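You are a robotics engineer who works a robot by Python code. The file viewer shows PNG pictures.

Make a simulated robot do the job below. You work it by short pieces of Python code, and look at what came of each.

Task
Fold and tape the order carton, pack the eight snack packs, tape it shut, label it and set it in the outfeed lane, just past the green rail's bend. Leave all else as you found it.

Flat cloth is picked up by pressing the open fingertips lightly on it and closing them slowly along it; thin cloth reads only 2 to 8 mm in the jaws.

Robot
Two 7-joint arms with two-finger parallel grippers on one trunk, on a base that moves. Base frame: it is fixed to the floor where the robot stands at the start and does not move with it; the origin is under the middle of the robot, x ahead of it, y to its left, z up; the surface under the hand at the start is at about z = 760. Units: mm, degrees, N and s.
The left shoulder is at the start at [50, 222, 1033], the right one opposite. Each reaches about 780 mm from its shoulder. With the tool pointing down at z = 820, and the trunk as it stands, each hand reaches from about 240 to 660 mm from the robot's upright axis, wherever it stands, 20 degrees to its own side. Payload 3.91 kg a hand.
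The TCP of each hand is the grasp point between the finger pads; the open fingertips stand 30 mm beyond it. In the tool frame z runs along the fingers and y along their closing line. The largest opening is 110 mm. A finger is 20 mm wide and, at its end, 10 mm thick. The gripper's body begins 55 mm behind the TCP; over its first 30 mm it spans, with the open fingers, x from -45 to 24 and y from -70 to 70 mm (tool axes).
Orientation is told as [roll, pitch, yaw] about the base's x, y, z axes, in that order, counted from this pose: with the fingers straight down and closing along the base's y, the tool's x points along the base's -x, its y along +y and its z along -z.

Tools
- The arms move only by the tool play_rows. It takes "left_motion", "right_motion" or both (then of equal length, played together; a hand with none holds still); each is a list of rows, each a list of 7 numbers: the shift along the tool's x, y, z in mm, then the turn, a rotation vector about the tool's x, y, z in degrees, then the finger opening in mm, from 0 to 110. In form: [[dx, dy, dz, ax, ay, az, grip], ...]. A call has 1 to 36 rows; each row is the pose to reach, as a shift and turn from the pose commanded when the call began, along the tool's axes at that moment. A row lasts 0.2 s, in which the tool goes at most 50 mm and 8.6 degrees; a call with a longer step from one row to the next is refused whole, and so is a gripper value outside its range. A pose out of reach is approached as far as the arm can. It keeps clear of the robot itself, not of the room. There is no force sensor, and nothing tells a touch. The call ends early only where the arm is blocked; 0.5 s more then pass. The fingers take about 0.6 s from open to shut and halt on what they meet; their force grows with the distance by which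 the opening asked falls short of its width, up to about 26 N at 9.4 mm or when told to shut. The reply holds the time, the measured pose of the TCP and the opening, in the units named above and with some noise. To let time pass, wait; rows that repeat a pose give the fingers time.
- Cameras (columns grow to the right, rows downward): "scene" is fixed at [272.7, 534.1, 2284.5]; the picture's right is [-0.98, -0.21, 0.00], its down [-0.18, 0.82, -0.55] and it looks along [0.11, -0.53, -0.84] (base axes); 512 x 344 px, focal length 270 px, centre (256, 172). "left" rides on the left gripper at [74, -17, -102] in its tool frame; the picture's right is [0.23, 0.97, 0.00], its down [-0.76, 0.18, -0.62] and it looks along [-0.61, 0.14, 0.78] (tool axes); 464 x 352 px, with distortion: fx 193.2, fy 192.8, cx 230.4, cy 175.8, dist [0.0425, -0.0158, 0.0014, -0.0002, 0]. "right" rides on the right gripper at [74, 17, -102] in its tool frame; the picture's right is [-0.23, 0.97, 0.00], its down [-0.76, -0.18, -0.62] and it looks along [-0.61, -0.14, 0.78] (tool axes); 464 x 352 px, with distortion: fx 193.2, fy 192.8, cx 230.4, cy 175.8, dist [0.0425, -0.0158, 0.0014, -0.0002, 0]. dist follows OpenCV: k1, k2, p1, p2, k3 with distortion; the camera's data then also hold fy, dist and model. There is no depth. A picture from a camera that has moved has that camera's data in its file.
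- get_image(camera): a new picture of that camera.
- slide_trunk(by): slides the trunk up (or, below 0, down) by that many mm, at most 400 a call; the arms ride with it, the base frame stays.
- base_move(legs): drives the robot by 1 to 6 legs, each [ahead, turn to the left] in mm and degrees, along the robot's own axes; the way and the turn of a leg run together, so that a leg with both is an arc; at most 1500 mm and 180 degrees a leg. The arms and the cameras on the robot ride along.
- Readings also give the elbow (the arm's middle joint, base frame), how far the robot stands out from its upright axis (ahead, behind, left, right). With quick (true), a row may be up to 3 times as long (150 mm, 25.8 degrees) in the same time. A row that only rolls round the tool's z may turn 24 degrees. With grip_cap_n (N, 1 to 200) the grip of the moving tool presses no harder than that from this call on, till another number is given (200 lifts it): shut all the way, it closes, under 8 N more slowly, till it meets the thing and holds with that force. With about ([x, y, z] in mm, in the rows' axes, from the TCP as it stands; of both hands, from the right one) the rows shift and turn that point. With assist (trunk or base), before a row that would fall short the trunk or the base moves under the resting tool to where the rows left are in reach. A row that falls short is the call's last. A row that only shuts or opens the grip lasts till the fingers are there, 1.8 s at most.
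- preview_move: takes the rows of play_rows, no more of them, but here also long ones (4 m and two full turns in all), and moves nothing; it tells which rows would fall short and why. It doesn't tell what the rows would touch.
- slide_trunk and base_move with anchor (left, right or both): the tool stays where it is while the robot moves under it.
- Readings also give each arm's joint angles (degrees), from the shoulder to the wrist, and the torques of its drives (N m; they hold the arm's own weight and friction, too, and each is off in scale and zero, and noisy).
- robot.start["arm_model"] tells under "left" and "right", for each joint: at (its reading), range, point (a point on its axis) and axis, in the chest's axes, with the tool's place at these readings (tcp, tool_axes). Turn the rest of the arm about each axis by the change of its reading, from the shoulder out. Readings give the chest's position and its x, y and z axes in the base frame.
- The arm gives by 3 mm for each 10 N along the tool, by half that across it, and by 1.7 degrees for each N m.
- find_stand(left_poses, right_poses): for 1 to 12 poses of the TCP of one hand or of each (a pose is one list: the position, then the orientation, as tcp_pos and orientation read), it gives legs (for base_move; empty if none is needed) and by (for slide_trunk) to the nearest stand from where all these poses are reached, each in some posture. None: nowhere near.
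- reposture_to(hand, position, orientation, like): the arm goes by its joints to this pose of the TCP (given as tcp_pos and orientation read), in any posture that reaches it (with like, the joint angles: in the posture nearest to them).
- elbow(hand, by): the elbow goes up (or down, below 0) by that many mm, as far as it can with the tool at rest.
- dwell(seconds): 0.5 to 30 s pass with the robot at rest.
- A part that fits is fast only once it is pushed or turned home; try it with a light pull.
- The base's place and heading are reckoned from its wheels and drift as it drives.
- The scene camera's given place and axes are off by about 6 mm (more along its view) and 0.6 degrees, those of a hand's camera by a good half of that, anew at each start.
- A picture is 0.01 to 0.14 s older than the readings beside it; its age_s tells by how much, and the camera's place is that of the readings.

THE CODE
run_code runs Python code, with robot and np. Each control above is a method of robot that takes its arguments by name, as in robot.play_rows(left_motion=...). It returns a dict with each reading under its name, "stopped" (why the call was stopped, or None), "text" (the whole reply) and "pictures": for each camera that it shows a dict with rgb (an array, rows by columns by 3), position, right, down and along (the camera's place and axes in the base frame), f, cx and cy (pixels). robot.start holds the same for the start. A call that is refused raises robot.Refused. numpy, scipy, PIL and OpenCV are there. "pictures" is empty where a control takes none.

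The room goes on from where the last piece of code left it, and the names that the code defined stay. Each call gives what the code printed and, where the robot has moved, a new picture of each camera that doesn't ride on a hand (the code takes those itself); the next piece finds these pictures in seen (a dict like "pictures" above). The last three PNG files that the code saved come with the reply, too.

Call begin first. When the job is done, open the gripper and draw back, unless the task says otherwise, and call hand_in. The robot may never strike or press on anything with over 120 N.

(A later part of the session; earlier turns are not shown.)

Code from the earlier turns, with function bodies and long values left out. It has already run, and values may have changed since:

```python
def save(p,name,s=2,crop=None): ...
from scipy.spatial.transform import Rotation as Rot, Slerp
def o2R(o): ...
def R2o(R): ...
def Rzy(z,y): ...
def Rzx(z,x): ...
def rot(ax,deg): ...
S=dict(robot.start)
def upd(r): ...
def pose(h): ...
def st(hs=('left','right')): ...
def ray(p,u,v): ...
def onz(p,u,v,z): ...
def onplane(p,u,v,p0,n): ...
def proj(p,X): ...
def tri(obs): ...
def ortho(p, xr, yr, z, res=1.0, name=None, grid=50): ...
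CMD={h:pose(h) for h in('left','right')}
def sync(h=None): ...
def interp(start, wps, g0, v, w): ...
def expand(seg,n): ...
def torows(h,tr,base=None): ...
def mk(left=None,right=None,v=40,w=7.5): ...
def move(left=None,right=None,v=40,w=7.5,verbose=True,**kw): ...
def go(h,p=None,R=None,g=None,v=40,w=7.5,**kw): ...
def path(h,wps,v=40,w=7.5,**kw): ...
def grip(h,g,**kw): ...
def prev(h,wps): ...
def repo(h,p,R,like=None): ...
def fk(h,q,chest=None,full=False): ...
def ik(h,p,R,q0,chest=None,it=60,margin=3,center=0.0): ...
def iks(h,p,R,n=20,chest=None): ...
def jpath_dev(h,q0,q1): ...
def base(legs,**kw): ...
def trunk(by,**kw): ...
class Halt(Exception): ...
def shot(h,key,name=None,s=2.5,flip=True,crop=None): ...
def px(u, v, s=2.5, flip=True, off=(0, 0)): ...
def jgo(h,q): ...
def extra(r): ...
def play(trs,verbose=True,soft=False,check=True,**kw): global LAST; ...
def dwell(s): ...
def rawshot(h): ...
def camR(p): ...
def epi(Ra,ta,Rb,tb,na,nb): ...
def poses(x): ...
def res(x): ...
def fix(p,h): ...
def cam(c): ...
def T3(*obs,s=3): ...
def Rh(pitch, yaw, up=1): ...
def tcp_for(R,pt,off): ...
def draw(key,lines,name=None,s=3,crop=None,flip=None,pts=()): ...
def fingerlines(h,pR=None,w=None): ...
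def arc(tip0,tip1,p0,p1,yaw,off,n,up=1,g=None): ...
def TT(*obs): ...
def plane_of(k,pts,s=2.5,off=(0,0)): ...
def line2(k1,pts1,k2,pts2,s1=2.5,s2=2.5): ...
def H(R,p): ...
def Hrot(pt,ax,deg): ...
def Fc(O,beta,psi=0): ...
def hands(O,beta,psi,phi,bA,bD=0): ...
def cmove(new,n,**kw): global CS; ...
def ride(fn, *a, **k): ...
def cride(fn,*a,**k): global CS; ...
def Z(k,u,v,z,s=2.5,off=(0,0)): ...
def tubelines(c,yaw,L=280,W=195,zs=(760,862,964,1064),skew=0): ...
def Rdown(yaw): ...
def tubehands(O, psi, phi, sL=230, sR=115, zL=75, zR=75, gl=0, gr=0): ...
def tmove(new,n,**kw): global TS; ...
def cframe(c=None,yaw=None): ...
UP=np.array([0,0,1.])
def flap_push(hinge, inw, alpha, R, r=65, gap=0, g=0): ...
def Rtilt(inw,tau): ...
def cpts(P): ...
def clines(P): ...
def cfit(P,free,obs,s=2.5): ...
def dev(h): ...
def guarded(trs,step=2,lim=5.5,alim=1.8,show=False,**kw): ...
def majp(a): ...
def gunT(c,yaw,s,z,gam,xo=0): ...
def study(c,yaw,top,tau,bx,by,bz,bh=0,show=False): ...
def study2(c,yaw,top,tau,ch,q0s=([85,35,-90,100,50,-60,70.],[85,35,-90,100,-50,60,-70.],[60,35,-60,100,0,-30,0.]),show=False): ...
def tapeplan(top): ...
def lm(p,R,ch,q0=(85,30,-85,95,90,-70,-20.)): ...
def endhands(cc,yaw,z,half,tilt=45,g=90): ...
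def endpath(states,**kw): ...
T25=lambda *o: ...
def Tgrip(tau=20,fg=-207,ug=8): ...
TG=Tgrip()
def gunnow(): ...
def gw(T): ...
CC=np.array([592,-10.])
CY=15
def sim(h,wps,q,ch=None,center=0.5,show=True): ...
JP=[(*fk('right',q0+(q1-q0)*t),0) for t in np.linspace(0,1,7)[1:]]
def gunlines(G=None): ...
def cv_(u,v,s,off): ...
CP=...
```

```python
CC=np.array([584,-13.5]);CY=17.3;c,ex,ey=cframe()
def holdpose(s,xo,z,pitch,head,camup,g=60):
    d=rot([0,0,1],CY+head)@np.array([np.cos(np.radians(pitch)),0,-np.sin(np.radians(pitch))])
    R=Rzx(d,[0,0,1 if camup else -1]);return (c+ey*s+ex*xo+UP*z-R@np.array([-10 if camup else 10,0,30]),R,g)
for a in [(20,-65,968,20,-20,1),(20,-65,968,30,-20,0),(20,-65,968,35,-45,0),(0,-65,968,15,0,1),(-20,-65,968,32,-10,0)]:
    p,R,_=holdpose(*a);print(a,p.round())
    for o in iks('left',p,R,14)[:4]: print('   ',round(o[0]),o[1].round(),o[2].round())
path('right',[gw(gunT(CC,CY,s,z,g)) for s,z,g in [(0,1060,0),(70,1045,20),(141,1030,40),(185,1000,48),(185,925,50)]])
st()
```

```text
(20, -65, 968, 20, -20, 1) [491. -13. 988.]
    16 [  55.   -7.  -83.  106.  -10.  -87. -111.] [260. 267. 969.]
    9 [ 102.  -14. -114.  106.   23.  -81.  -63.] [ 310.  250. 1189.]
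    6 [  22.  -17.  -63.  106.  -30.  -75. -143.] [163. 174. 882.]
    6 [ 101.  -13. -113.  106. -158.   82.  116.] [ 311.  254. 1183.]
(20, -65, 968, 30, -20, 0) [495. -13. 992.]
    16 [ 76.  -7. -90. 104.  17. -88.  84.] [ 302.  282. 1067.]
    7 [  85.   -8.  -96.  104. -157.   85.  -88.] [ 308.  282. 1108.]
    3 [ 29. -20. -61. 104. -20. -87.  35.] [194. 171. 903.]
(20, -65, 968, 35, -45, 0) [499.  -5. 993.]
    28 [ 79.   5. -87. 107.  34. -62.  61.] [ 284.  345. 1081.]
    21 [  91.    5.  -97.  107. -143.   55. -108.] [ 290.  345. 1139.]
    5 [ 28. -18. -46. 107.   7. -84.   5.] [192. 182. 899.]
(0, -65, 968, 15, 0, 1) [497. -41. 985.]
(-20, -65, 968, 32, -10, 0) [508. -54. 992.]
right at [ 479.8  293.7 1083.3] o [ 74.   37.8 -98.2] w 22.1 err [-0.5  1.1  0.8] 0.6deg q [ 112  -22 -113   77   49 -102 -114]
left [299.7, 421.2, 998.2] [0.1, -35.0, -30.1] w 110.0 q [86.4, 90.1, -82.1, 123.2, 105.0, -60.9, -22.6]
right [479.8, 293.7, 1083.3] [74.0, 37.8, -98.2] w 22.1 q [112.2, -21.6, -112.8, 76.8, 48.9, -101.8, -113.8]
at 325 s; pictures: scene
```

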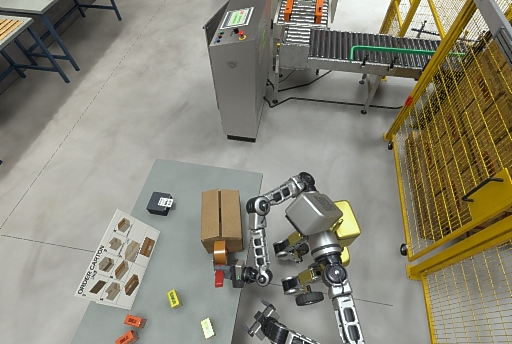

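```python
path('right',[gw(gunT(CC,CY,s,z,g)) for s,z,g in [(185,1000,48),(141,1035,40),(70,1050,20),(0,1060,0),(-200,1050,-10),(-200,960,-20),(-185,915,-25)]])
RH=Rtilt(-ey,35);offH=np.array([10,0,29])
def hold(s,z,g=50,xo=0): return (c+ey*s+ex*xo+UP*z-RH@offH,RH,g)
path('left',[([430,230,1100],o2R([0,-35,-60]),50),hold(60,1040)])
shot('left','h0',s=2.5)
go('left',*hold(60,1005),v=15)
guarded({'left':[hold(60,z) for z in(998,990,982,976,971,968)]},lim=7,show=True)
shot('left','h1',s=2.5)
```

```text
right at [ 666.7 -303.7 1090.8] o [-53.2  58.4 148.2] w 22.1 err [ 0.7 -0.1  1.7] 0.4deg q [ 116  109 -105  109   89  -30 -158]
left at [ 562.9   52.7 1068.1] o [ -0.1 -35.1 -72.6] w 50.1 err [-0.7  0.9 -1.4] 0.1deg q [ 96  -1 -81  60 111 -72 -36]
left at [ 562.7   53.2 1032.9] o [ -0.1 -35.1 -72.6] w 50.1 err [-0.9  1.4 -1.6] 0.1deg q [ 92   0 -82  62 108 -69 -36]
0 {'left': ([0.1, 1.3, 0.2], [-0.2, -0.1, 0.1])}
2 {'left': ([1.1, 1.7, 2.4], [-0.3, -0.1, 0.2])}
4 {'left': ([0.1, 1.6, 1.2], [-0.4, -0.1, 0.1])}
done {'left': ([0.1, 1.6, 1.2], [-0.4, -0.1, 0.1])}
at 337 s; pictures: scene, h0.png, h1.png
```

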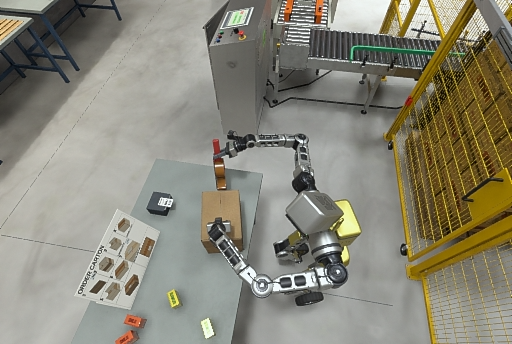

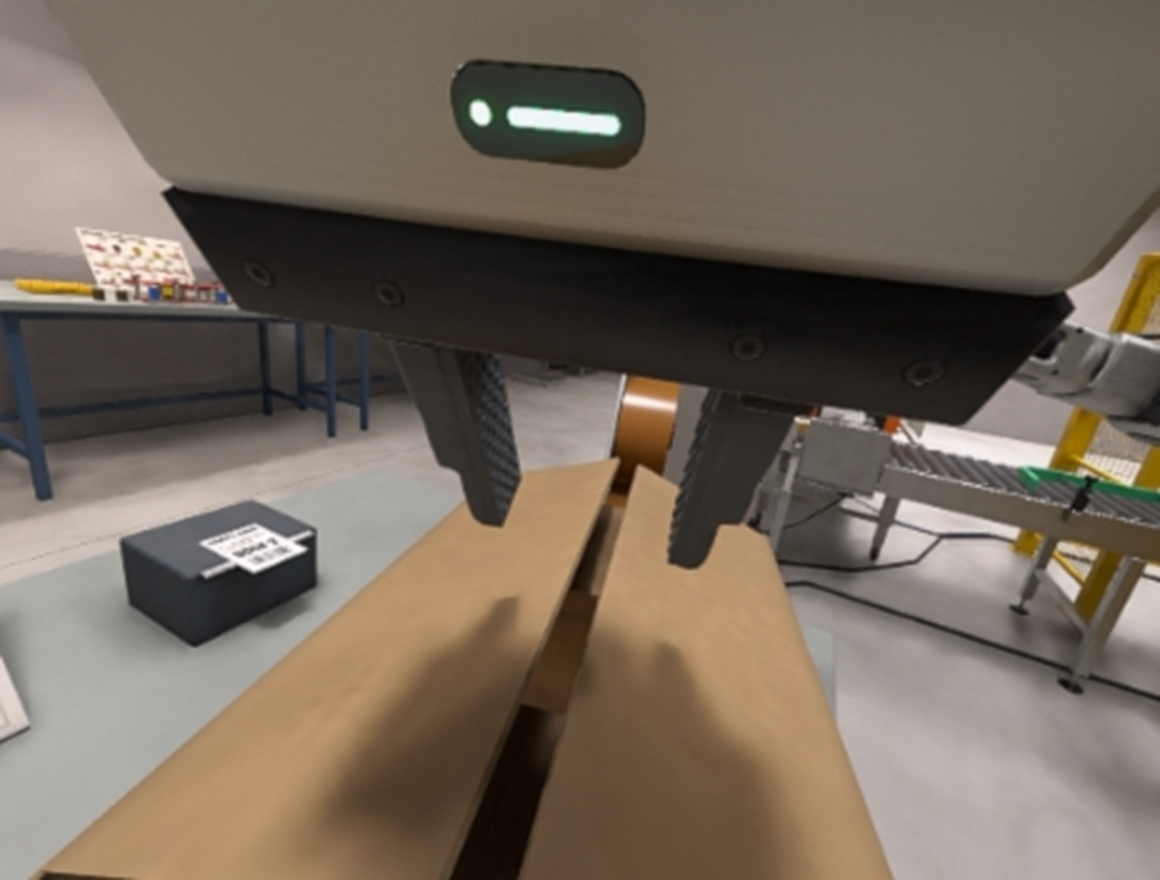

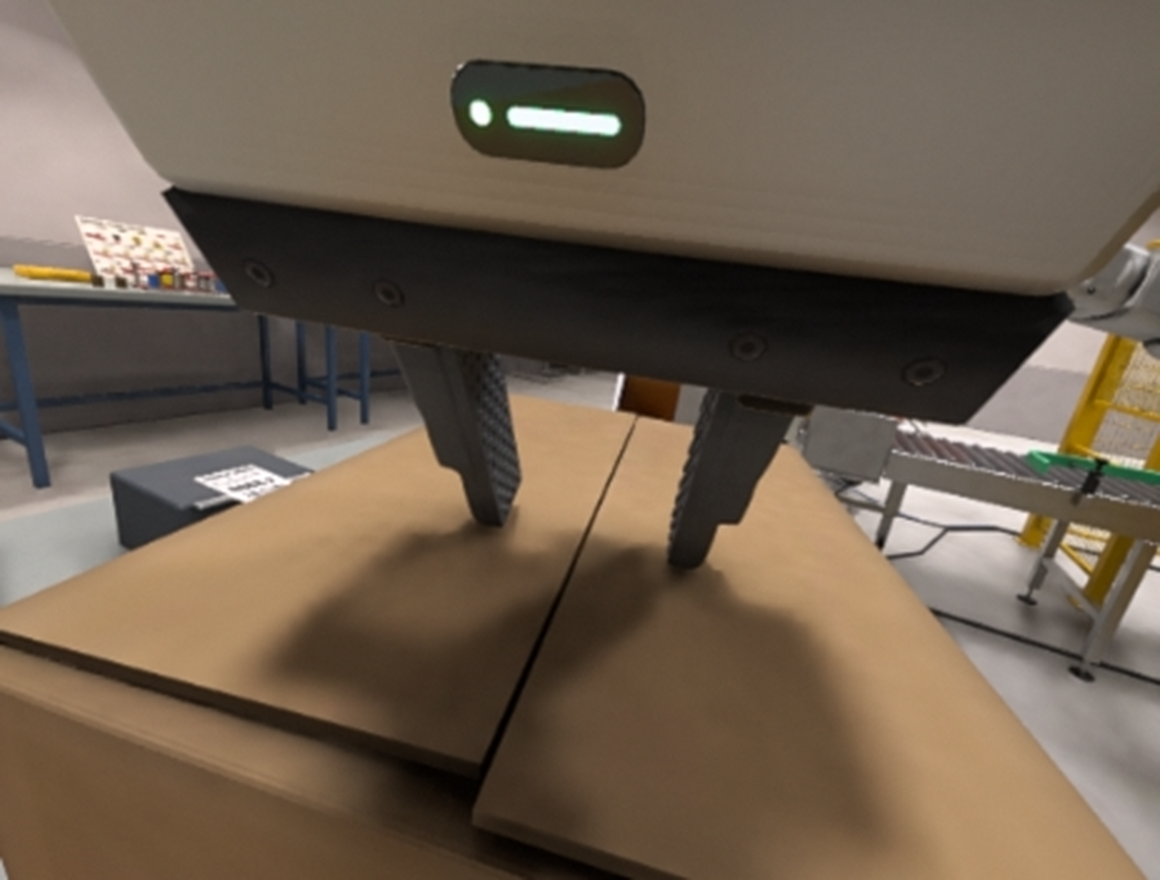

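```python
guarded({'left':[hold(60,z) for z in(966,964)]},step=1,lim=7,show=True)
def cl(X): X=np.array(X)-c;return np.array([X@ey,X@ex,X[2]])
print('seam',[cl(Z('h1',u,v,967.5)) for u,v in[(636,418),(600,512),(540,640),(487,765)]])
print('flap corners',cl(Z('h1',478,765,967.5)),cl(Z('h1',473,817,967.5)),cl(Z('h1',5,632,967.5)))
def gdev():
    G=gunnow();Gc=H(CMD['right'][1],CMD['right'][0])@np.linalg.inv(TG)
    rv=np.degrees(Rot.from_matrix(G[:3,:3]@Gc[:3,:3].T).as_rotvec())
    return 'roller %s cmd %s rot(ex,ey,z) %s w %s'%(cl(G[:3,3]),cl(Gc[:3,3]),np.array([rv@ex,rv@ey,rv[2]]),S['right_width'])
def gmove(pl,xo=0,v=10,w=4,show=True,**kw):
    # roller path in carton frame, interpolated about the roller
    Gc=H(CMD['right'][1],CMD['right'][0])@np.linalg.inv(TG);a=cl(Gc[:3,3]);f=Gc[:3,0];cur=np.array([a[0],a[2],np.degrees(np.arctan2(-f@ey,-f[2]))]);x0=a[1];tr=[]
    for q in pl:
        q=np.array(q,float);n=max(1,int(np.ceil(np.linalg.norm(q[:2]-cur[:2])/v)),int(np.ceil(abs(q[2]-cur[2])/w)))
        for t in np.arange(1,n+1)/n: tr.append(gw(gunT(CC,CY,*(cur+(q-cur)*t),xo=x0+(xo-x0)*t)))
        cur=q;x0=xo
    play({'right':tr},False,**kw)
    if show: print(gdev())
for s in(-170,-162,-158,-155,-152,-149): gmove([(s,915,-25)])
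```

```text
0 {'left': ([1.0, 2.2, 3.5], [-0.4, -0.1, 0.1])}
1 {'left': ([1.0, 2.1, 5.5], [-0.2, -0.2, 0.2])}
done {'left': ([1.0, 2.1, 5.5], [-0.2, -0.2, 0.2])}
seam [array([-135.6,    2.4,  967.5]), array([ 28.5,   1.3, 967.5]), array([101.7,   3.1, 967.5]), array([132.6,   3.1, 967.5])]
flap corners [133.1   4.5 967.5] [140.6   2.  967.5] [134.   97.  967.5]
roller [-172.1    1.2  917.2] cmd [-170.    0.  915.] rot(ex,ey,z) [-0.2 -0.1 -0.1] w 22.1
roller [-161.7    0.3  916.2] cmd [-162.   -0.  915.] rot(ex,ey,z) [-0.2 -0.1 -0.1] w 22.1
roller [-158.6   -0.1  915.5] cmd [-158.   -0.  915.] rot(ex,ey,z) [-0.2 -0.1  0. ] w 22.1
roller [-155.7   -0.9  917.1] cmd [-155.    0.  915.] rot(ex,ey,z) [-0.2 -0.1  0. ] w 22.1
roller [-155.2   -0.1  914.6] cmd [-152.    0.  915.] rot(ex,ey,z) [-0.6 -0.   0. ] w 22.1
roller [-154.6   -0.2  914.3] cmd [-149.    0.  915.] rot(ex,ey,z) [-1.2  0.1 -0.2] w 22.1
at 342 s; pictures: scene
```

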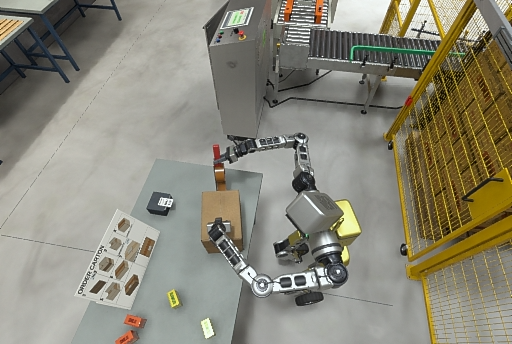

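```python
gmove([(-147,915,-25)]);dwell(0.5)
gmove([(-147,938,-25)],v=6,xo=1)
gmove([(-147,960,-23)],v=6,xo=2)
gmove([(-147,968,-22),(-144,974,-20),(-138,977,-18)],v=4,xo=2)
gmove([(-115,977,-12)],v=6,xo=2)
shot('left','h1',s=2.5);shot('right','h2',s=2)
print(dev('left'))
```

```text
roller [-153.4   -1.3  914.1] cmd [-147.    0.  915.] rot(ex,ey,z) [-1.5 -0.  -0.1] w 22.1
roller [-154.8    0.2  934.8] cmd [-147.    1.  938.] rot(ex,ey,z) [-1.4  0.2 -0.2] w 22.1
roller [-152.7    0.9  956.1] cmd [-147.    2.  960.] rot(ex,ey,z) [-1.2  0.3 -0.2] w 22.0
roller [-136.7    0.6  980.2] cmd [-138.    2.  977.] rot(ex,ey,z) [ 0.5 -0.1  0.3] w 21.8
roller [-112.5    2.1  978.4] cmd [-115.    2.  977.] rot(ex,ey,z) [ 0.6 -0.3  0. ] w 21.8
(array([1.1, 2.2, 5.4]), array([-0.2, -0.2,  0.2]))
at 349 s; pictures: scene, h1.png, h2.png
```

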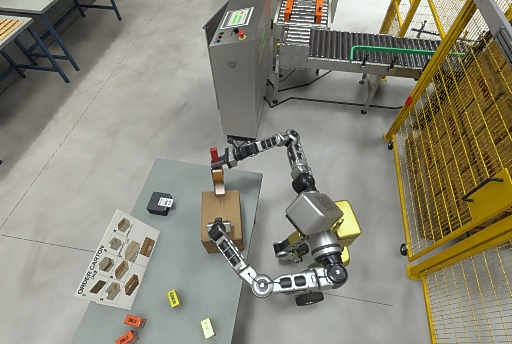

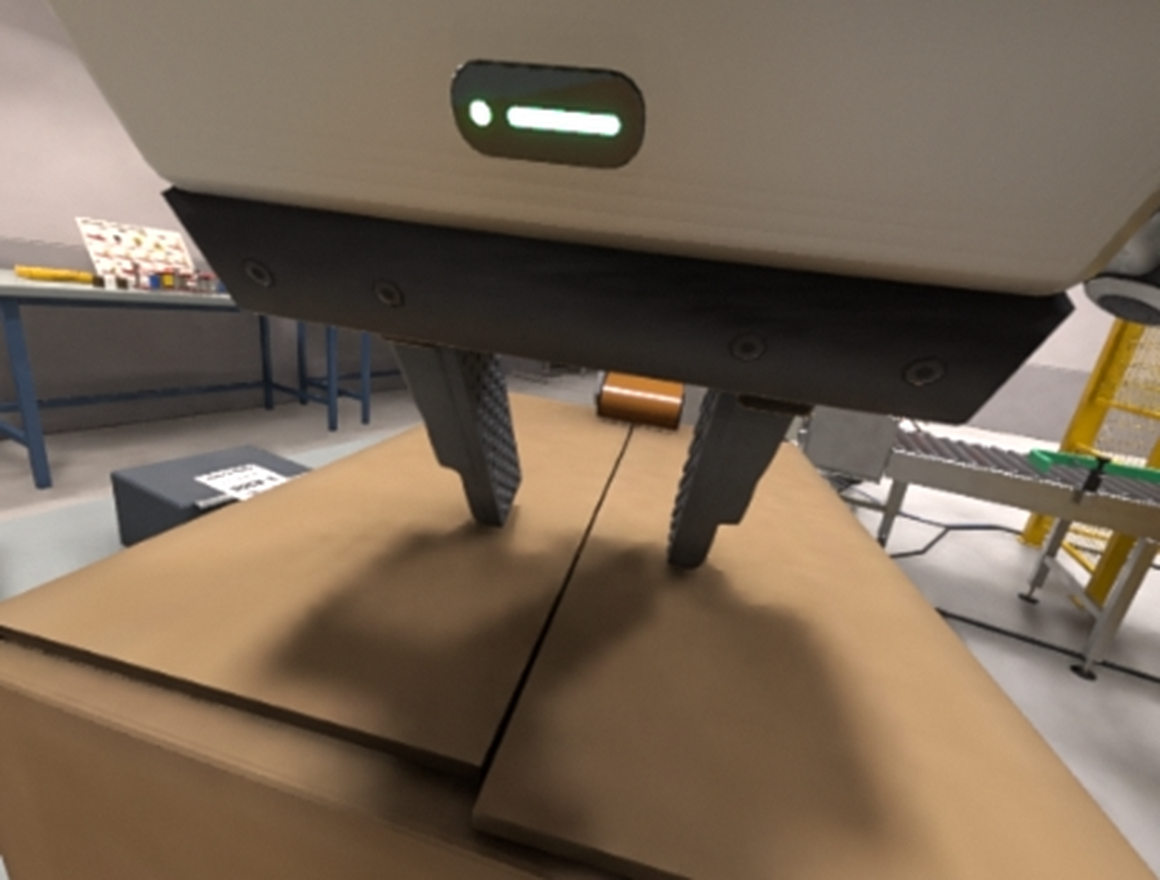

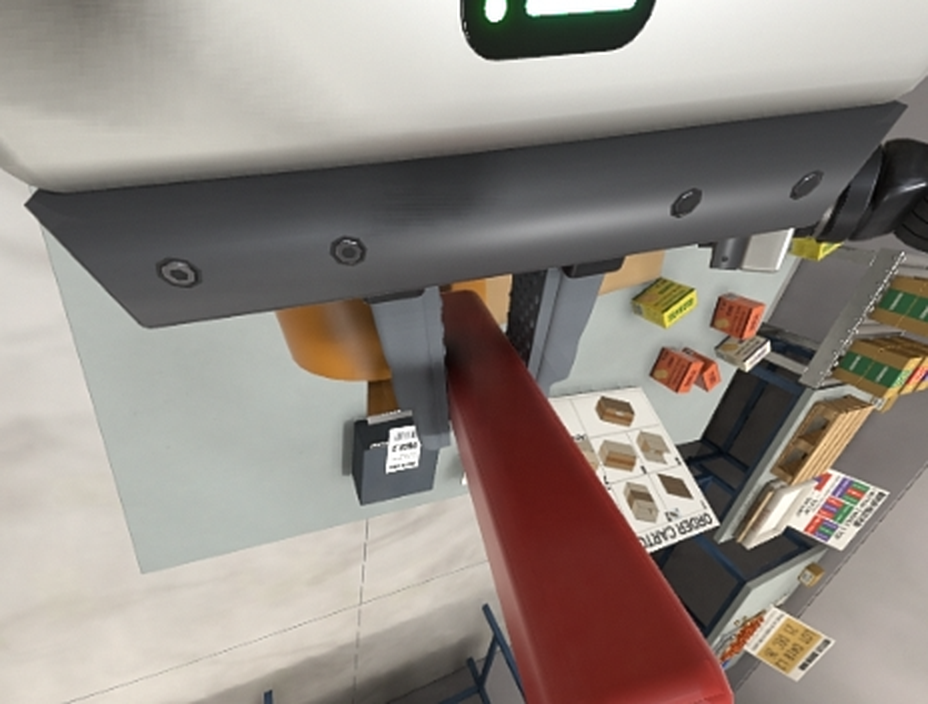

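```python
gmove([(-70,976.5,-5)],v=8,xo=4)
gmove([(-20,976.5,0)],v=8,xo=4)
gmove([(5,976.5,5)],v=8,xo=4)
shot('left','h1',s=2);shot('scene','sc',s=9,crop=(185,165,265,265))
```

```text
roller [-66.8   2.8 979.4] cmd [-70.    4.  976.5] rot(ex,ey,z) [ 0.5  0.1 -0.2] w 21.8
roller [-18.7   3.5 978.6] cmd [-20.    4.  976.5] rot(ex,ey,z) [ 0.3 -0.1  0. ] w 21.8
roller [  5.6   3.5 980.1] cmd [  5.    4.  976.5] rot(ex,ey,z) [-0.2 -0.3 -0.1] w 21.8
at 353 s; pictures: scene, h1.png, sc.png
```

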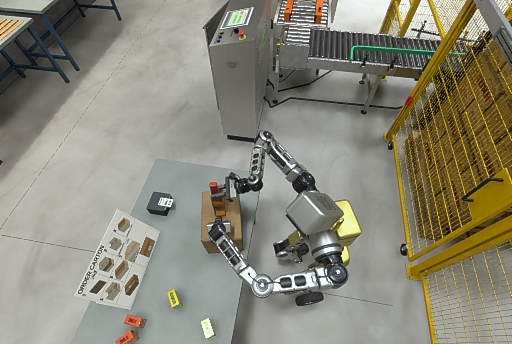

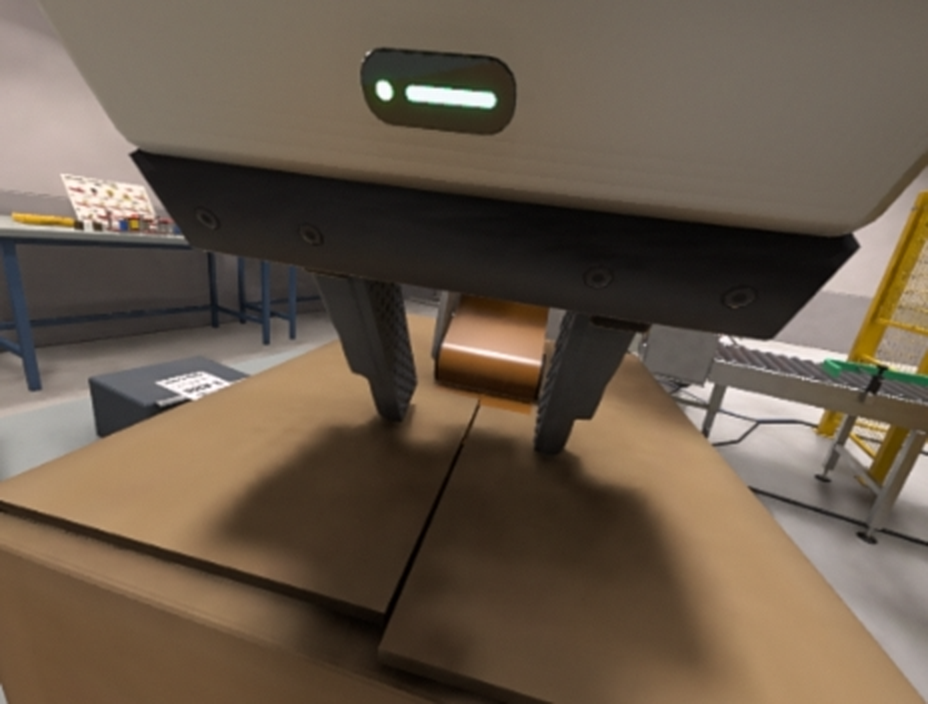

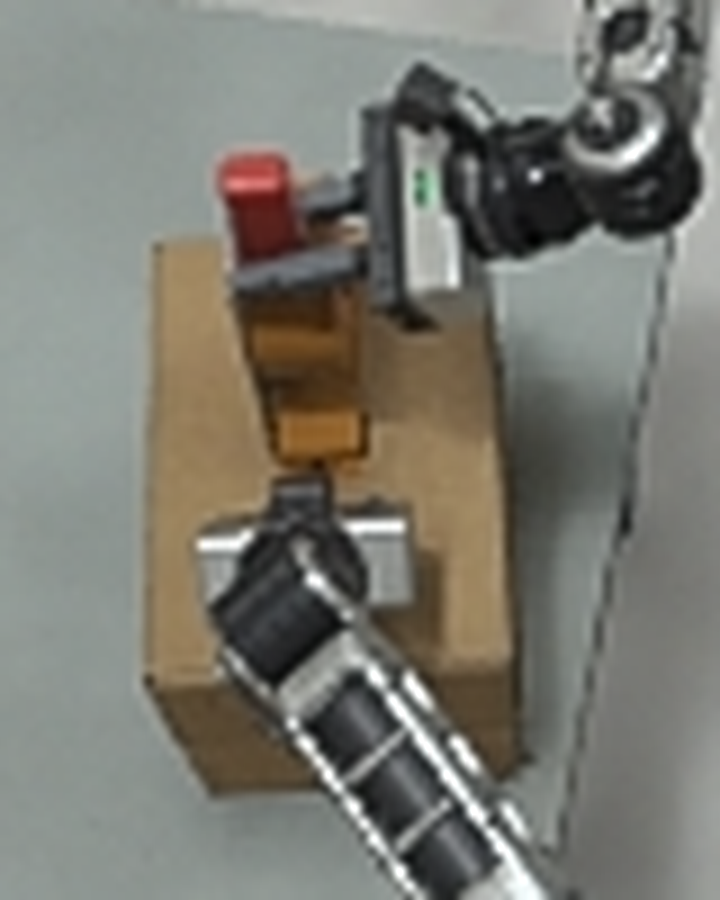

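```python
gmove([(5,975.5,5)],xo=4)
path('left',[hold(62,975),hold(90,1010)],v=12)
print(gdev())
path('left',[([450,150,1060],o2R([0,-35,-55]),110),([460,10,1030],o2R([0,-35,-25]),110)])
shot('left','h1',s=3)
```

```text
roller [  5.8   3.6 980.2] cmd [  5.    4.  975.5] rot(ex,ey,z) [-0.1 -0.4  0. ] w 21.8
left at [ 555.    83.1 1039.1] o [  0.1 -34.9 -72.6] w 50.2 err [ 0.3  2.6 -0.4] 0.2deg q [ 92   5 -82  67 108 -70 -36]
roller [  5.8   3.4 980.1] cmd [  5.    4.  975.5] rot(ex,ey,z) [-0.1 -0.3  0.1] w 21.8
left at [ 460.    10.3 1030. ] o [  0.  -35.4 -24.7] w 109.4 err [0.  0.3 0. ] 0.5deg q [104   3 -93 106  72 -65  62]
at 358 s; pictures: scene, h1.png
```

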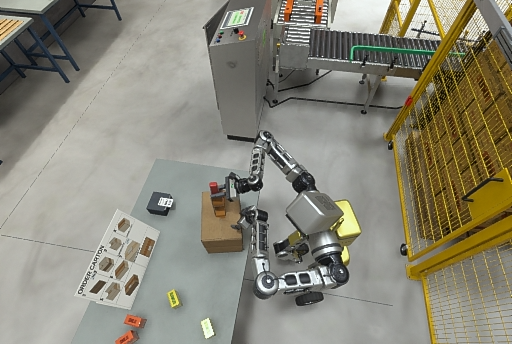

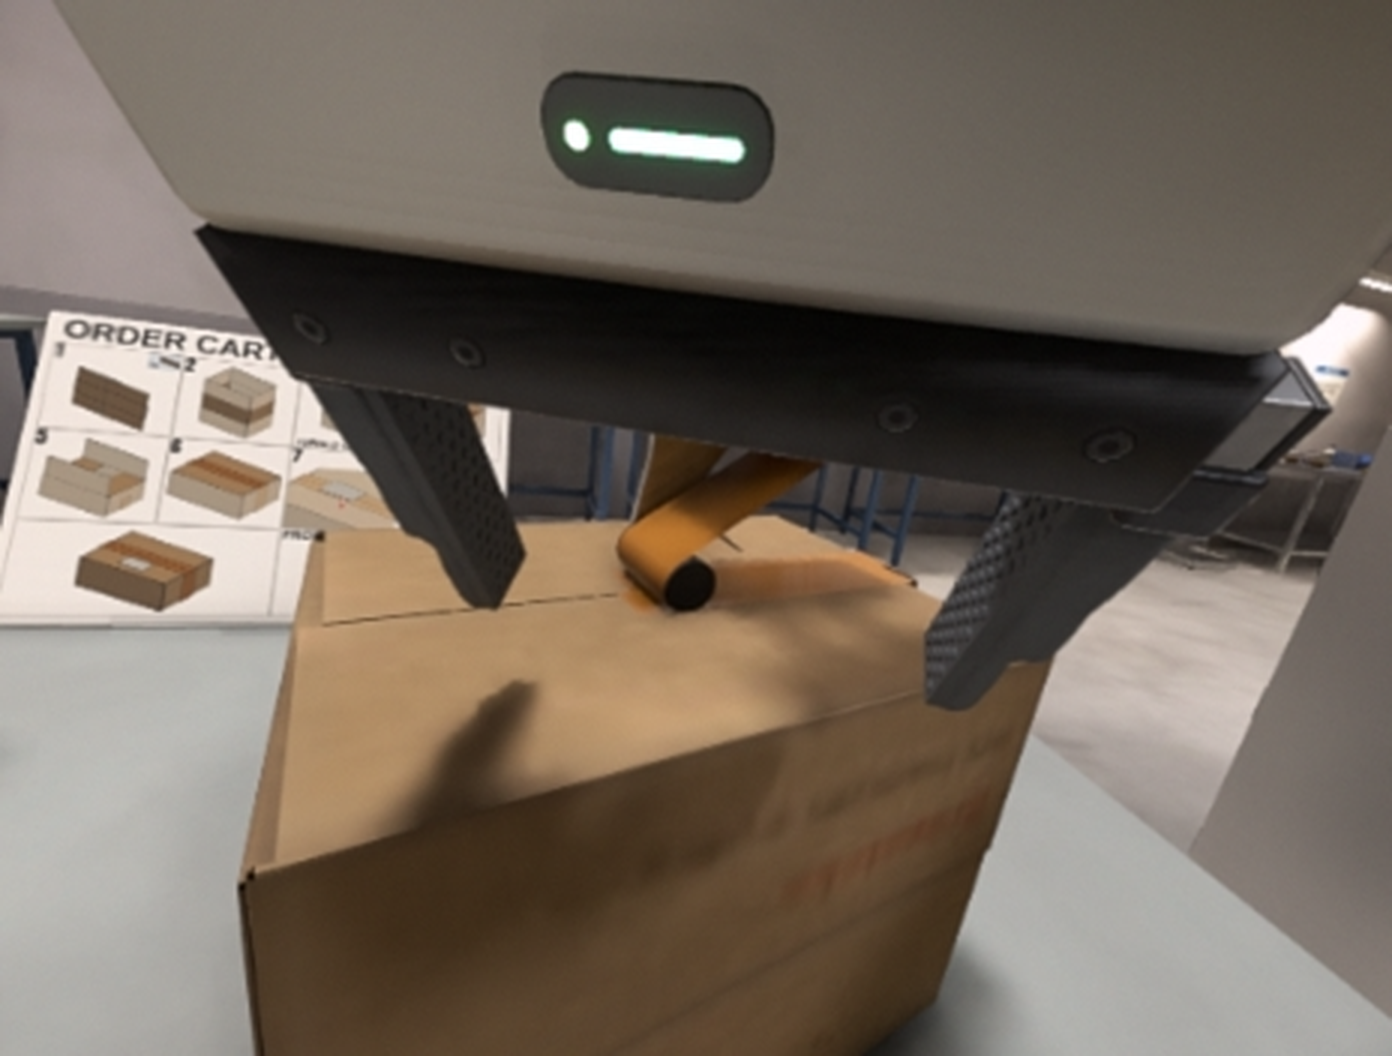

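```python
def segd(a,b,c_,d):
    t=np.linspace(0,1,9)[:,None];P=a+(b-a)*t;Q=c_+(d-c_)*t;return np.linalg.norm(P[:,None]-Q[None],axis=2).min()
def caps(h,q,ch=None):
    p,R,pts,_=fk(h,q,ch,True);z=R[:,2]
    return [(pts[1],pts[3],52),(pts[3],pts[5],47),(pts[5],p-z*110,48),(p-z*80+R[:,1]*45-R[:,0]*10,p-z*80-R[:,1]*45-R[:,0]*10,40),(p-z*102+R[:,0]*74,p-z*130+R[:,0]*40,22)]
def clear(A,B): return min(segd(a,b,c_,d)-r1-r2 for a,b,r1 in A for c_,d,r2 in B)
RQ=[];q=np.array(S['right_joint angles'])
for s,z,g in [(5,979,5),(70,979,15),(120,979,30),(145,979,42),(155,960,48),(155,915,50),(160,915,20)]:
    q=ik('right',*gw(gunT(CC,CY,s,z,g))[:2],q,center=0.5)[0];RQ.append(caps('right',q));print(q.round(),RQ[-1][1][0].round(),RQ[-1][1][1].round())
res_=[]
for s in(0,50,100):
  for pitch in(10,25):
    for head in(-10,-30,-50):
      for camup in(0,1):
        p,R,_=holdpose(s,-72,967,pitch,head,camup)
        for q0 in([25,-10,-50,105,-20,-80,40-180*camup],[50,-5,-70,105,0,-85,60-170*camup]):
            q,ep,er=ik('left',p,R,q0,margin=2)
            if ep<3 and er<1.5:
                A=caps('left',q);res_.append((round(min(clear(A,B) for B in RQ)),s,pitch,head,camup,q.round(),A[1][0].round()))
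for r in sorted(res_,key=lambda r:-r[0])[:12]: print(r)
```

```text
[ 112.   60.  -87.  133.   45.  -85. -106.] [ 424. -356. 1202.] [ 407.  -72. 1253.]
[ 115.   35.  -91.  124.   44.  -99. -102.] [ 461. -239. 1245.] [ 373.   36. 1250.]
[ 119.   11.  -99.  108.   47. -104. -105.] [ 443. -116. 1277.] [ 338.  149. 1230.]
[ 119.   -5. -105.   94.   50. -104. -112.] [ 409.  -42. 1278.] [ 316.  221. 1202.]
[ 116.  -13. -109.   87.   49. -103. -114.] [ 394.   -7. 1260.] [ 306.  252. 1166.]
[ 110.  -16. -113.   85.   46. -104. -112.] [ 395.    9. 1228.] [ 304.  258. 1114.]
[ 114.   10. -104.  111.   43. -100.  -90.] [ 452. -111. 1256.] [ 340.  144. 1181.]
(93, 0, 10, -30, 0, array([ 23.,  -9., -66., 107., -29., -59.,  41.]), array([154., 213., 873.]))
(83, 50, 10, -10, 0, array([ 20., -12., -69., 107., -49., -75.,  51.]), array([144., 190., 871.]))
(80, 50, 10, -10, 0, array([ 46.,  -6., -86., 107., -31., -92.,  72.]), array([233., 258., 936.]))
(80, 100, 10, -10, 0, array([ 18.,  -4., -66., 116., -45., -74.,  47.]), array([123., 225., 859.]))
(80, 100, 10, -10, 0, array([ 45.,   3., -85., 116., -31., -92.,  70.]), array([214., 303., 929.]))
(79, 0, 10, -30, 0, array([ 47.,  -2., -83., 107., -22., -70.,  66.]), array([229., 279., 937.]))
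(76, 50, 10, -30, 0, array([ 21.,  -1., -63., 116., -24., -58.,  37.]), array([132., 248., 864.]))
(74, 0, 10, -30, 1, array([  23.,   -9.,  -66.,  107.,  -29.,  -59., -139.]), array([154., 213., 873.]))
(71, 50, 10, -10, 1, array([  20.,  -12.,  -69.,  107.,  -49.,  -75., -129.]), array([144., 190., 871.]))
(70, 0, 10, -50, 0, array([ 31.,   2., -62., 110.,   4., -44.,  24.]), array([167., 278., 886.]))
(70, 50, 10, -30, 0, array([ 46.,   7., -81., 116., -21., -69.,  64.]), array([207., 323., 931.]))
(68, 0, 10, -10, 0, array([ 22., -20., -72.,  95., -51., -75.,  55.]), array([162., 155., 887.]))
at 358 s; pictures: none, as the robot has not moved
```

```python
hp=lambda z:holdpose(30,-68,z,13,-22,0,50)
path('left',[(hp(1000)[0]-ex*20,hp(1000)[1],50),hp(980)],v=25)
r=upd(robot.elbow(hand='left',by=-130));print(S['left_elbow'],r['stopped']);st(['left'])
guarded({'left':[hp(z) for z in(973,969,966,963)]},step=1,lim=7,show=True)
prev('right',[gw(gunT(CC,CY,s,z,g,4)) for s,z,g in [(70,977,15),(120,977,30),(145,977,42),(152,960,48),(150,915,50),(160,915,20),(165,915,0)]])
```

```text
left at [484.4  -1.5 995.5] o [  0.4 -76.8  -5. ] w 49.7 err [ 1.1  1.4 -1. ] 0.2deg q [  93   -9 -113  110    8  -87  113]
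[278.7, 301.3, 1023.1] None
left [483.4, -2.7, 995.2] [0.6, -76.8, -5.3] w 49.7 q [66.3, -2.4, -95.0, 109.8, -10.0, -86.1, 84.4]
0 {'left': ([0.0, 1.1, -1.1], [0.1, -0.0, 0.1])}
1 {'left': ([0.0, -0.6, 0.0], [0.1, -0.0, 0.2])}
2 {'left': ([1.0, 1.1, 2.5], [-0.0, -0.3, 0.3])}
3 {'left': ([1.3, 0.9, 5.0], [-0.1, -0.8, 0.5])}
done {'left': ([1.3, 0.9, 5.0], [-0.1, -0.8, 0.5])}
every row is in reach
at 365 s; pictures: scene
```

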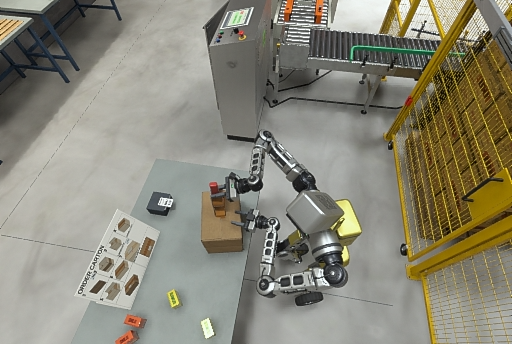

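```python
r=upd(robot.elbow(hand='left',by=-80));print(S['left_elbow'],r['stopped'],dev('left'))
gmove([(60,976,15)],v=8,xo=4)
gmove([(105,975.5,30)],v=8,xo=4)
gmove([(136,974,42)],v=6,xo=4)
gmove([(143,972,45),(148,966,47),(149,958,48)],v=4,xo=4)
shot('scene','sc',s=9,crop=(185,195,285,295))
print(dev('left'))
```

```text
[221.3, 279.3, 936.7] None (array([0.3, 2.4, 5.8]), array([-0.1, -0.9,  0.1]))
roller [ 59.3   3.3 978.9] cmd [ 60.   4. 976.] rot(ex,ey,z) [-0.4 -0.4 -0.2] w 21.8
roller [101.3   2.5 979.3] cmd [105.    4.  975.5] rot(ex,ey,z) [-1.1 -0.3  0.3] w 21.8
roller [131.    2.9 979.2] cmd [136.   4. 974.] rot(ex,ey,z) [-1.6 -0.3  0.1] w 21.8
roller [143.    4.9 964.9] cmd [149.   4. 958.] rot(ex,ey,z) [-2.1 -0.9 -0.1] w 24.3
(array([0.3, 2.3, 5.7]), array([-0.2, -0.8, -0.1]))
at 373 s; pictures: scene, sc.png
```

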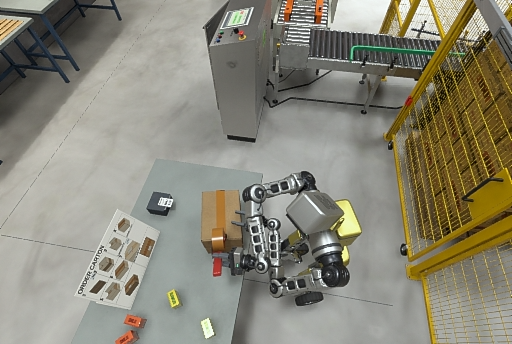

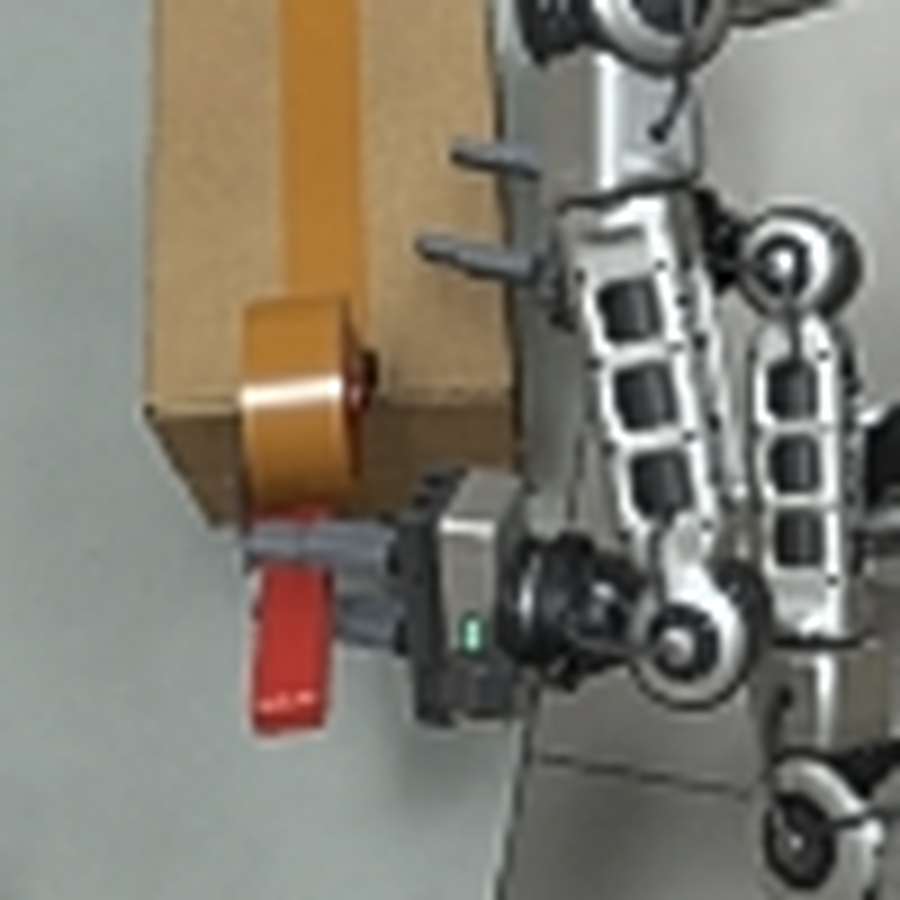

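```python
gmove([(143,972,45),(138,976,44)],v=5,xo=4)
shot('right','h2',s=2)
gmove([(146,976,45)],v=4,xo=4)
gmove([(151,974,46)],v=3,xo=4)
gmove([(154,970,47)],v=3,xo=4)
gmove([(154,964,48)],v=3,xo=4)
gmove([(152,958,49)],v=3,xo=4)
```

```text
roller [136.9   4.1 978.4] cmd [138.   4. 976.] rot(ex,ey,z) [-0.7  0.   0.2] w 22.0
roller [149.2   3.4 973.2] cmd [146.   4. 976.] rot(ex,ey,z) [0.9 0.1 0.3] w 21.7
roller [152.1   4.3 970.7] cmd [151.   4. 974.] rot(ex,ey,z) [0.5 0.  0. ] w 21.7
roller [155.6   3.1 970.5] cmd [154.   4. 970.] rot(ex,ey,z) [0.3 0.2 0.1] w 21.7
roller [154.6   3.7 963.9] cmd [154.   4. 964.] rot(ex,ey,z) [ 0.2 -0.   0.1] w 21.7
roller [154.8   5.6 957.3] cmd [152.   4. 958.] rot(ex,ey,z) [ 0.6 -0.2  0.2] w 21.7
at 379 s; pictures: scene, h2.png
```

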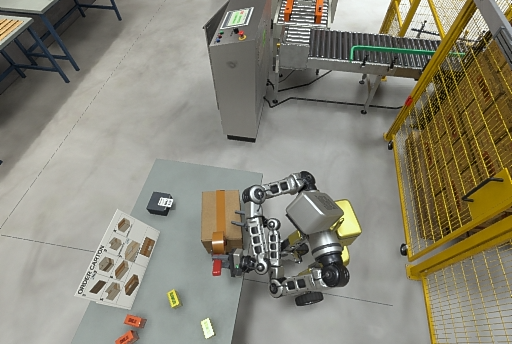

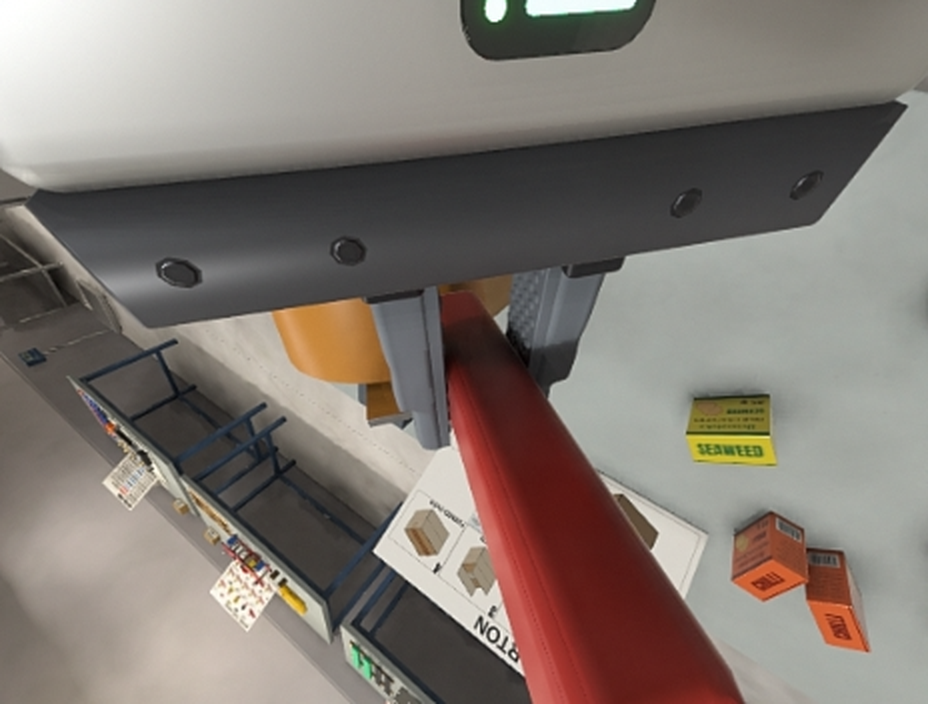

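```python
gmove([(148,958,50)],v=3,xo=4)
gmove([(148,940,51)],v=5,xo=4)
gmove([(148,925,52)],v=5,xo=4)
gmove([(148,914,52)],v=5,xo=4)
print(dev('left'),S['right_joint angles'])
```

```text
roller [152.8   5.2 957.4] cmd [148.   4. 958.] rot(ex,ey,z) [ 1.1 -0.2  0.4] w 21.8
roller [151.5   2.3 939.2] cmd [148.   4. 940.] rot(ex,ey,z) [ 0.7 -0.2 -0.2] w 21.9
roller [152.    4.9 923.5] cmd [148.   4. 925.] rot(ex,ey,z) [ 0.7 -0.2  0.2] w 21.9
roller [151.3   3.7 911. ] cmd [148.   4. 914.] rot(ex,ey,z) [ 0.7 -0.3  0. ] w 21.9
(array([0.5, 0.4, 5.5]), array([-0.2, -0.8, -0.1])) [108.6, -16.3, -114.2, 84.3, 44.5, -104.2, -111.8]
at 383 s; pictures: scene
```

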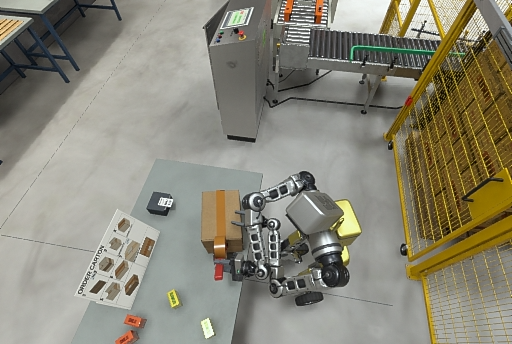

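```python
def bladepl(sb,zb,g):
    a=np.radians(g);return (sb-(12.2*np.sin(a)-24.5*np.cos(a)),zb-(12.2*np.cos(a)+24.5*np.sin(a)),g)
gmove([(148,913,44),(148,913,37)],xo=4,w=4)
gmove([bladepl(135,936,30)],xo=4,w=4)
gmove([bladepl(135,935,22)],xo=4,w=4)
gmove([bladepl(134,934,16)],xo=4,w=4)
dwell(0.6)
gmove([bladepl(150,934,16)],xo=4,v=6)
gmove([bladepl(175,930,16)],xo=4,v=8)
shot('scene','sc',s=9,crop=(185,195,285,295))
```

```text
roller [151.4   4.1 913.1] cmd [148.   4. 913.] rot(ex,ey,z) [ 0.4 -0.2  0. ] w 22.3
roller [154.6   3.1 914.3] cmd [150.1   4.  913.2] rot(ex,ey,z) [ 0.4 -0.2  0.2] w 22.3
roller [159.6   4.  917.7] cmd [153.1   4.  914.5] rot(ex,ey,z) [ 0.8 -0.3  0.1] w 22.3
roller [160.8   3.3 921.9] cmd [154.2   4.  915.5] rot(ex,ey,z) [ 0.9 -0.5  0. ] w 23.1
roller [169.1   2.6 916.7] cmd [170.2   4.  915.5] rot(ex,ey,z) [-0.6  0.1 -0.3] w 22.1
roller [195.3   4.1 911.6] cmd [195.2   4.  911.5] rot(ex,ey,z) [-0.3  0.3 -0.1] w 22.1
at 389 s; pictures: scene, sc.png
```

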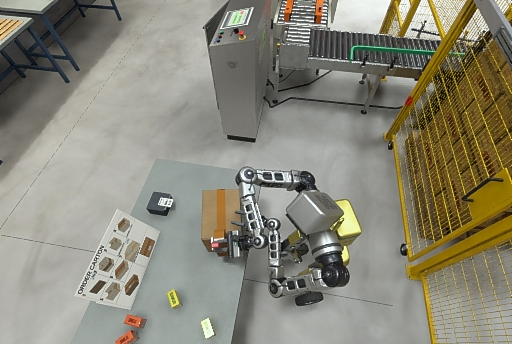

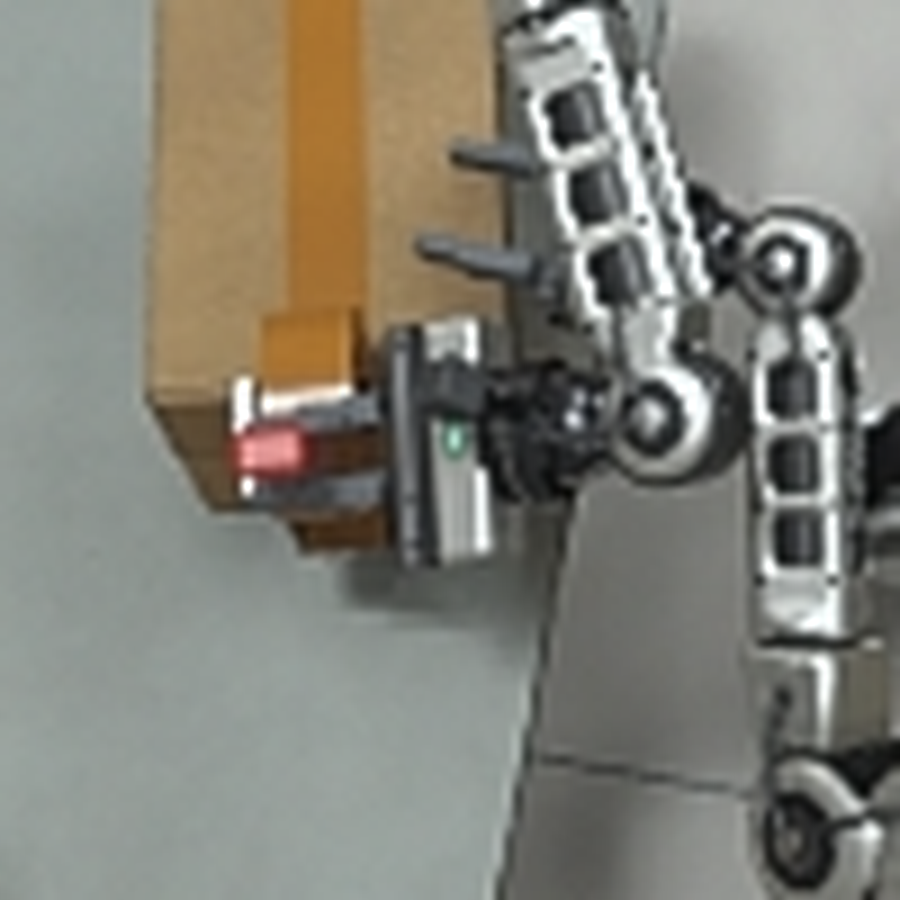

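```python
path('left',[hp(980),(hp(985)[0]-ex*70,None,None)],v=15)
path('left',[([385,90,940],o2R([0,-60,-15]),110),([430,185,900],o2R([0,-52,-12]),110)],v=25)
shot('left','h1',s=3)
```

```text
left at [ 417.7  -21.8 1001.8] o [  0.2 -76.8  -4.8] w 49.7 err [1.3 1.9 0.3] 0.2deg q [ 41  -6 -87 119 -29 -92  62]
left at [431.4 188.5 898.7] o [ -0.2 -52.1 -11.8] w 109.5 err [ 1.4  3.5 -1.3] 0.2deg q [ 45  38 -72 127  17 -64  51]
at 394 s; pictures: scene, h1.png
```

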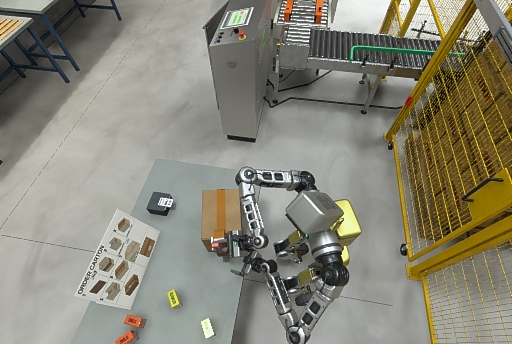

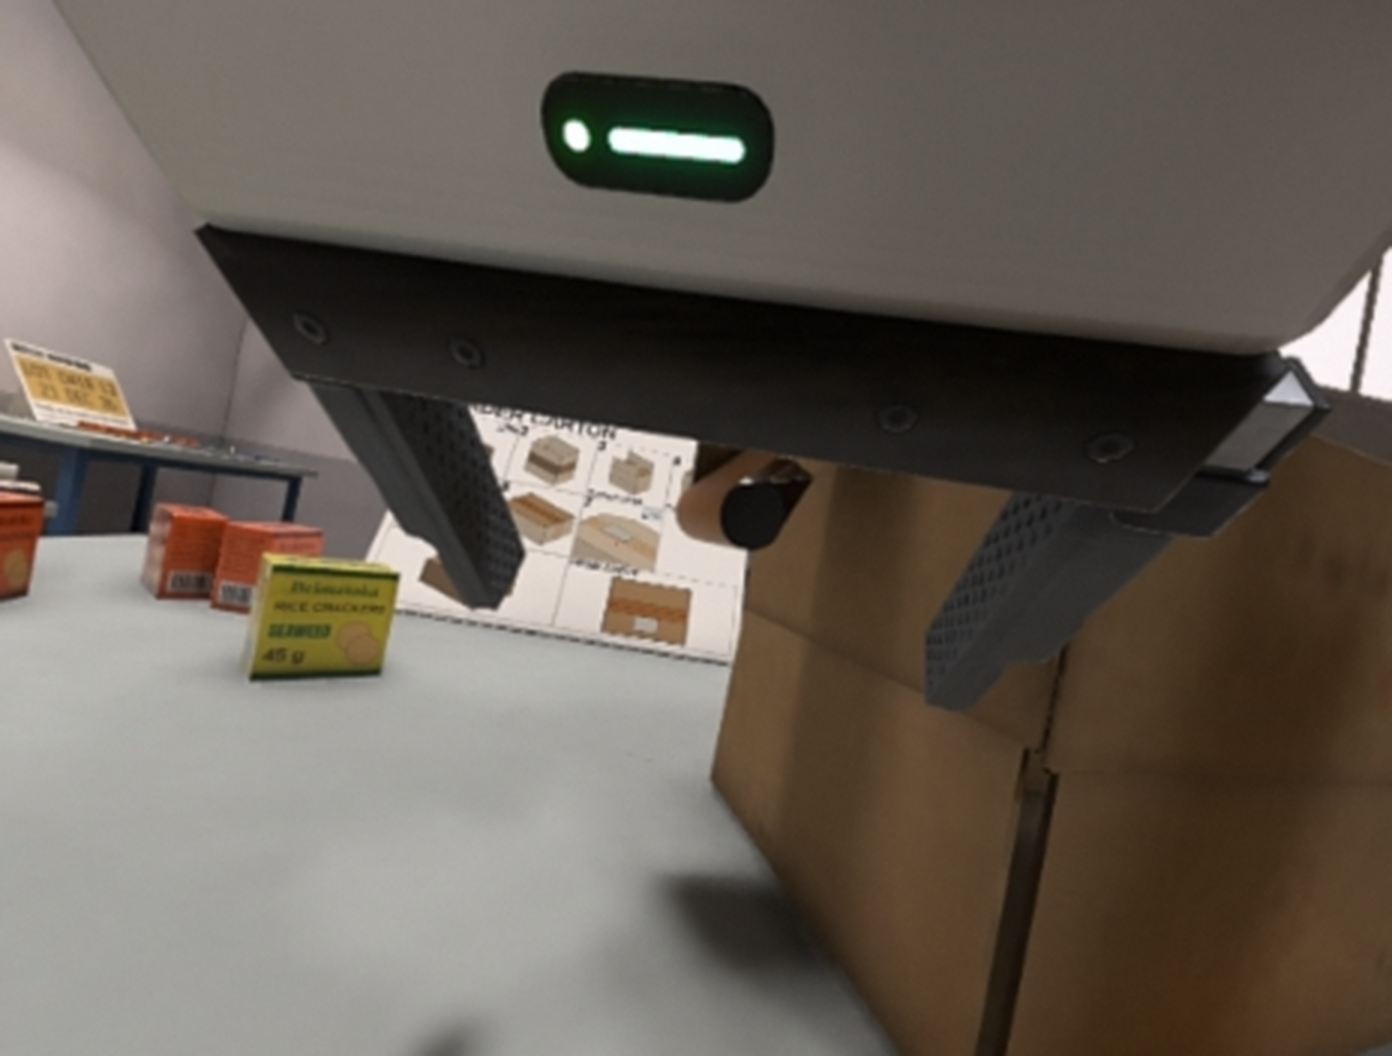

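```python
gmove([(195,1020,12),(60,1060,5),(-200,1060,-10)],v=30,w=6,xo=4)
go('left',[490,230,960],o2R([0,-45,-60]),110)
shot('left','h1',s=3)
```

```text
roller [-199.9    4.  1058.9] cmd [-200.    4. 1060.] rot(ex,ey,z) [-0.1 -0.1  0.2] w 22.1
left at [490.  231.7 959.2] o [ -0.3 -45.  -59.8] w 109.5 err [ 0.   1.7 -0.8] 0.2deg q [ 71  39 -73  94 101 -57 -36]
at 401 s; pictures: scene, h1.png
```

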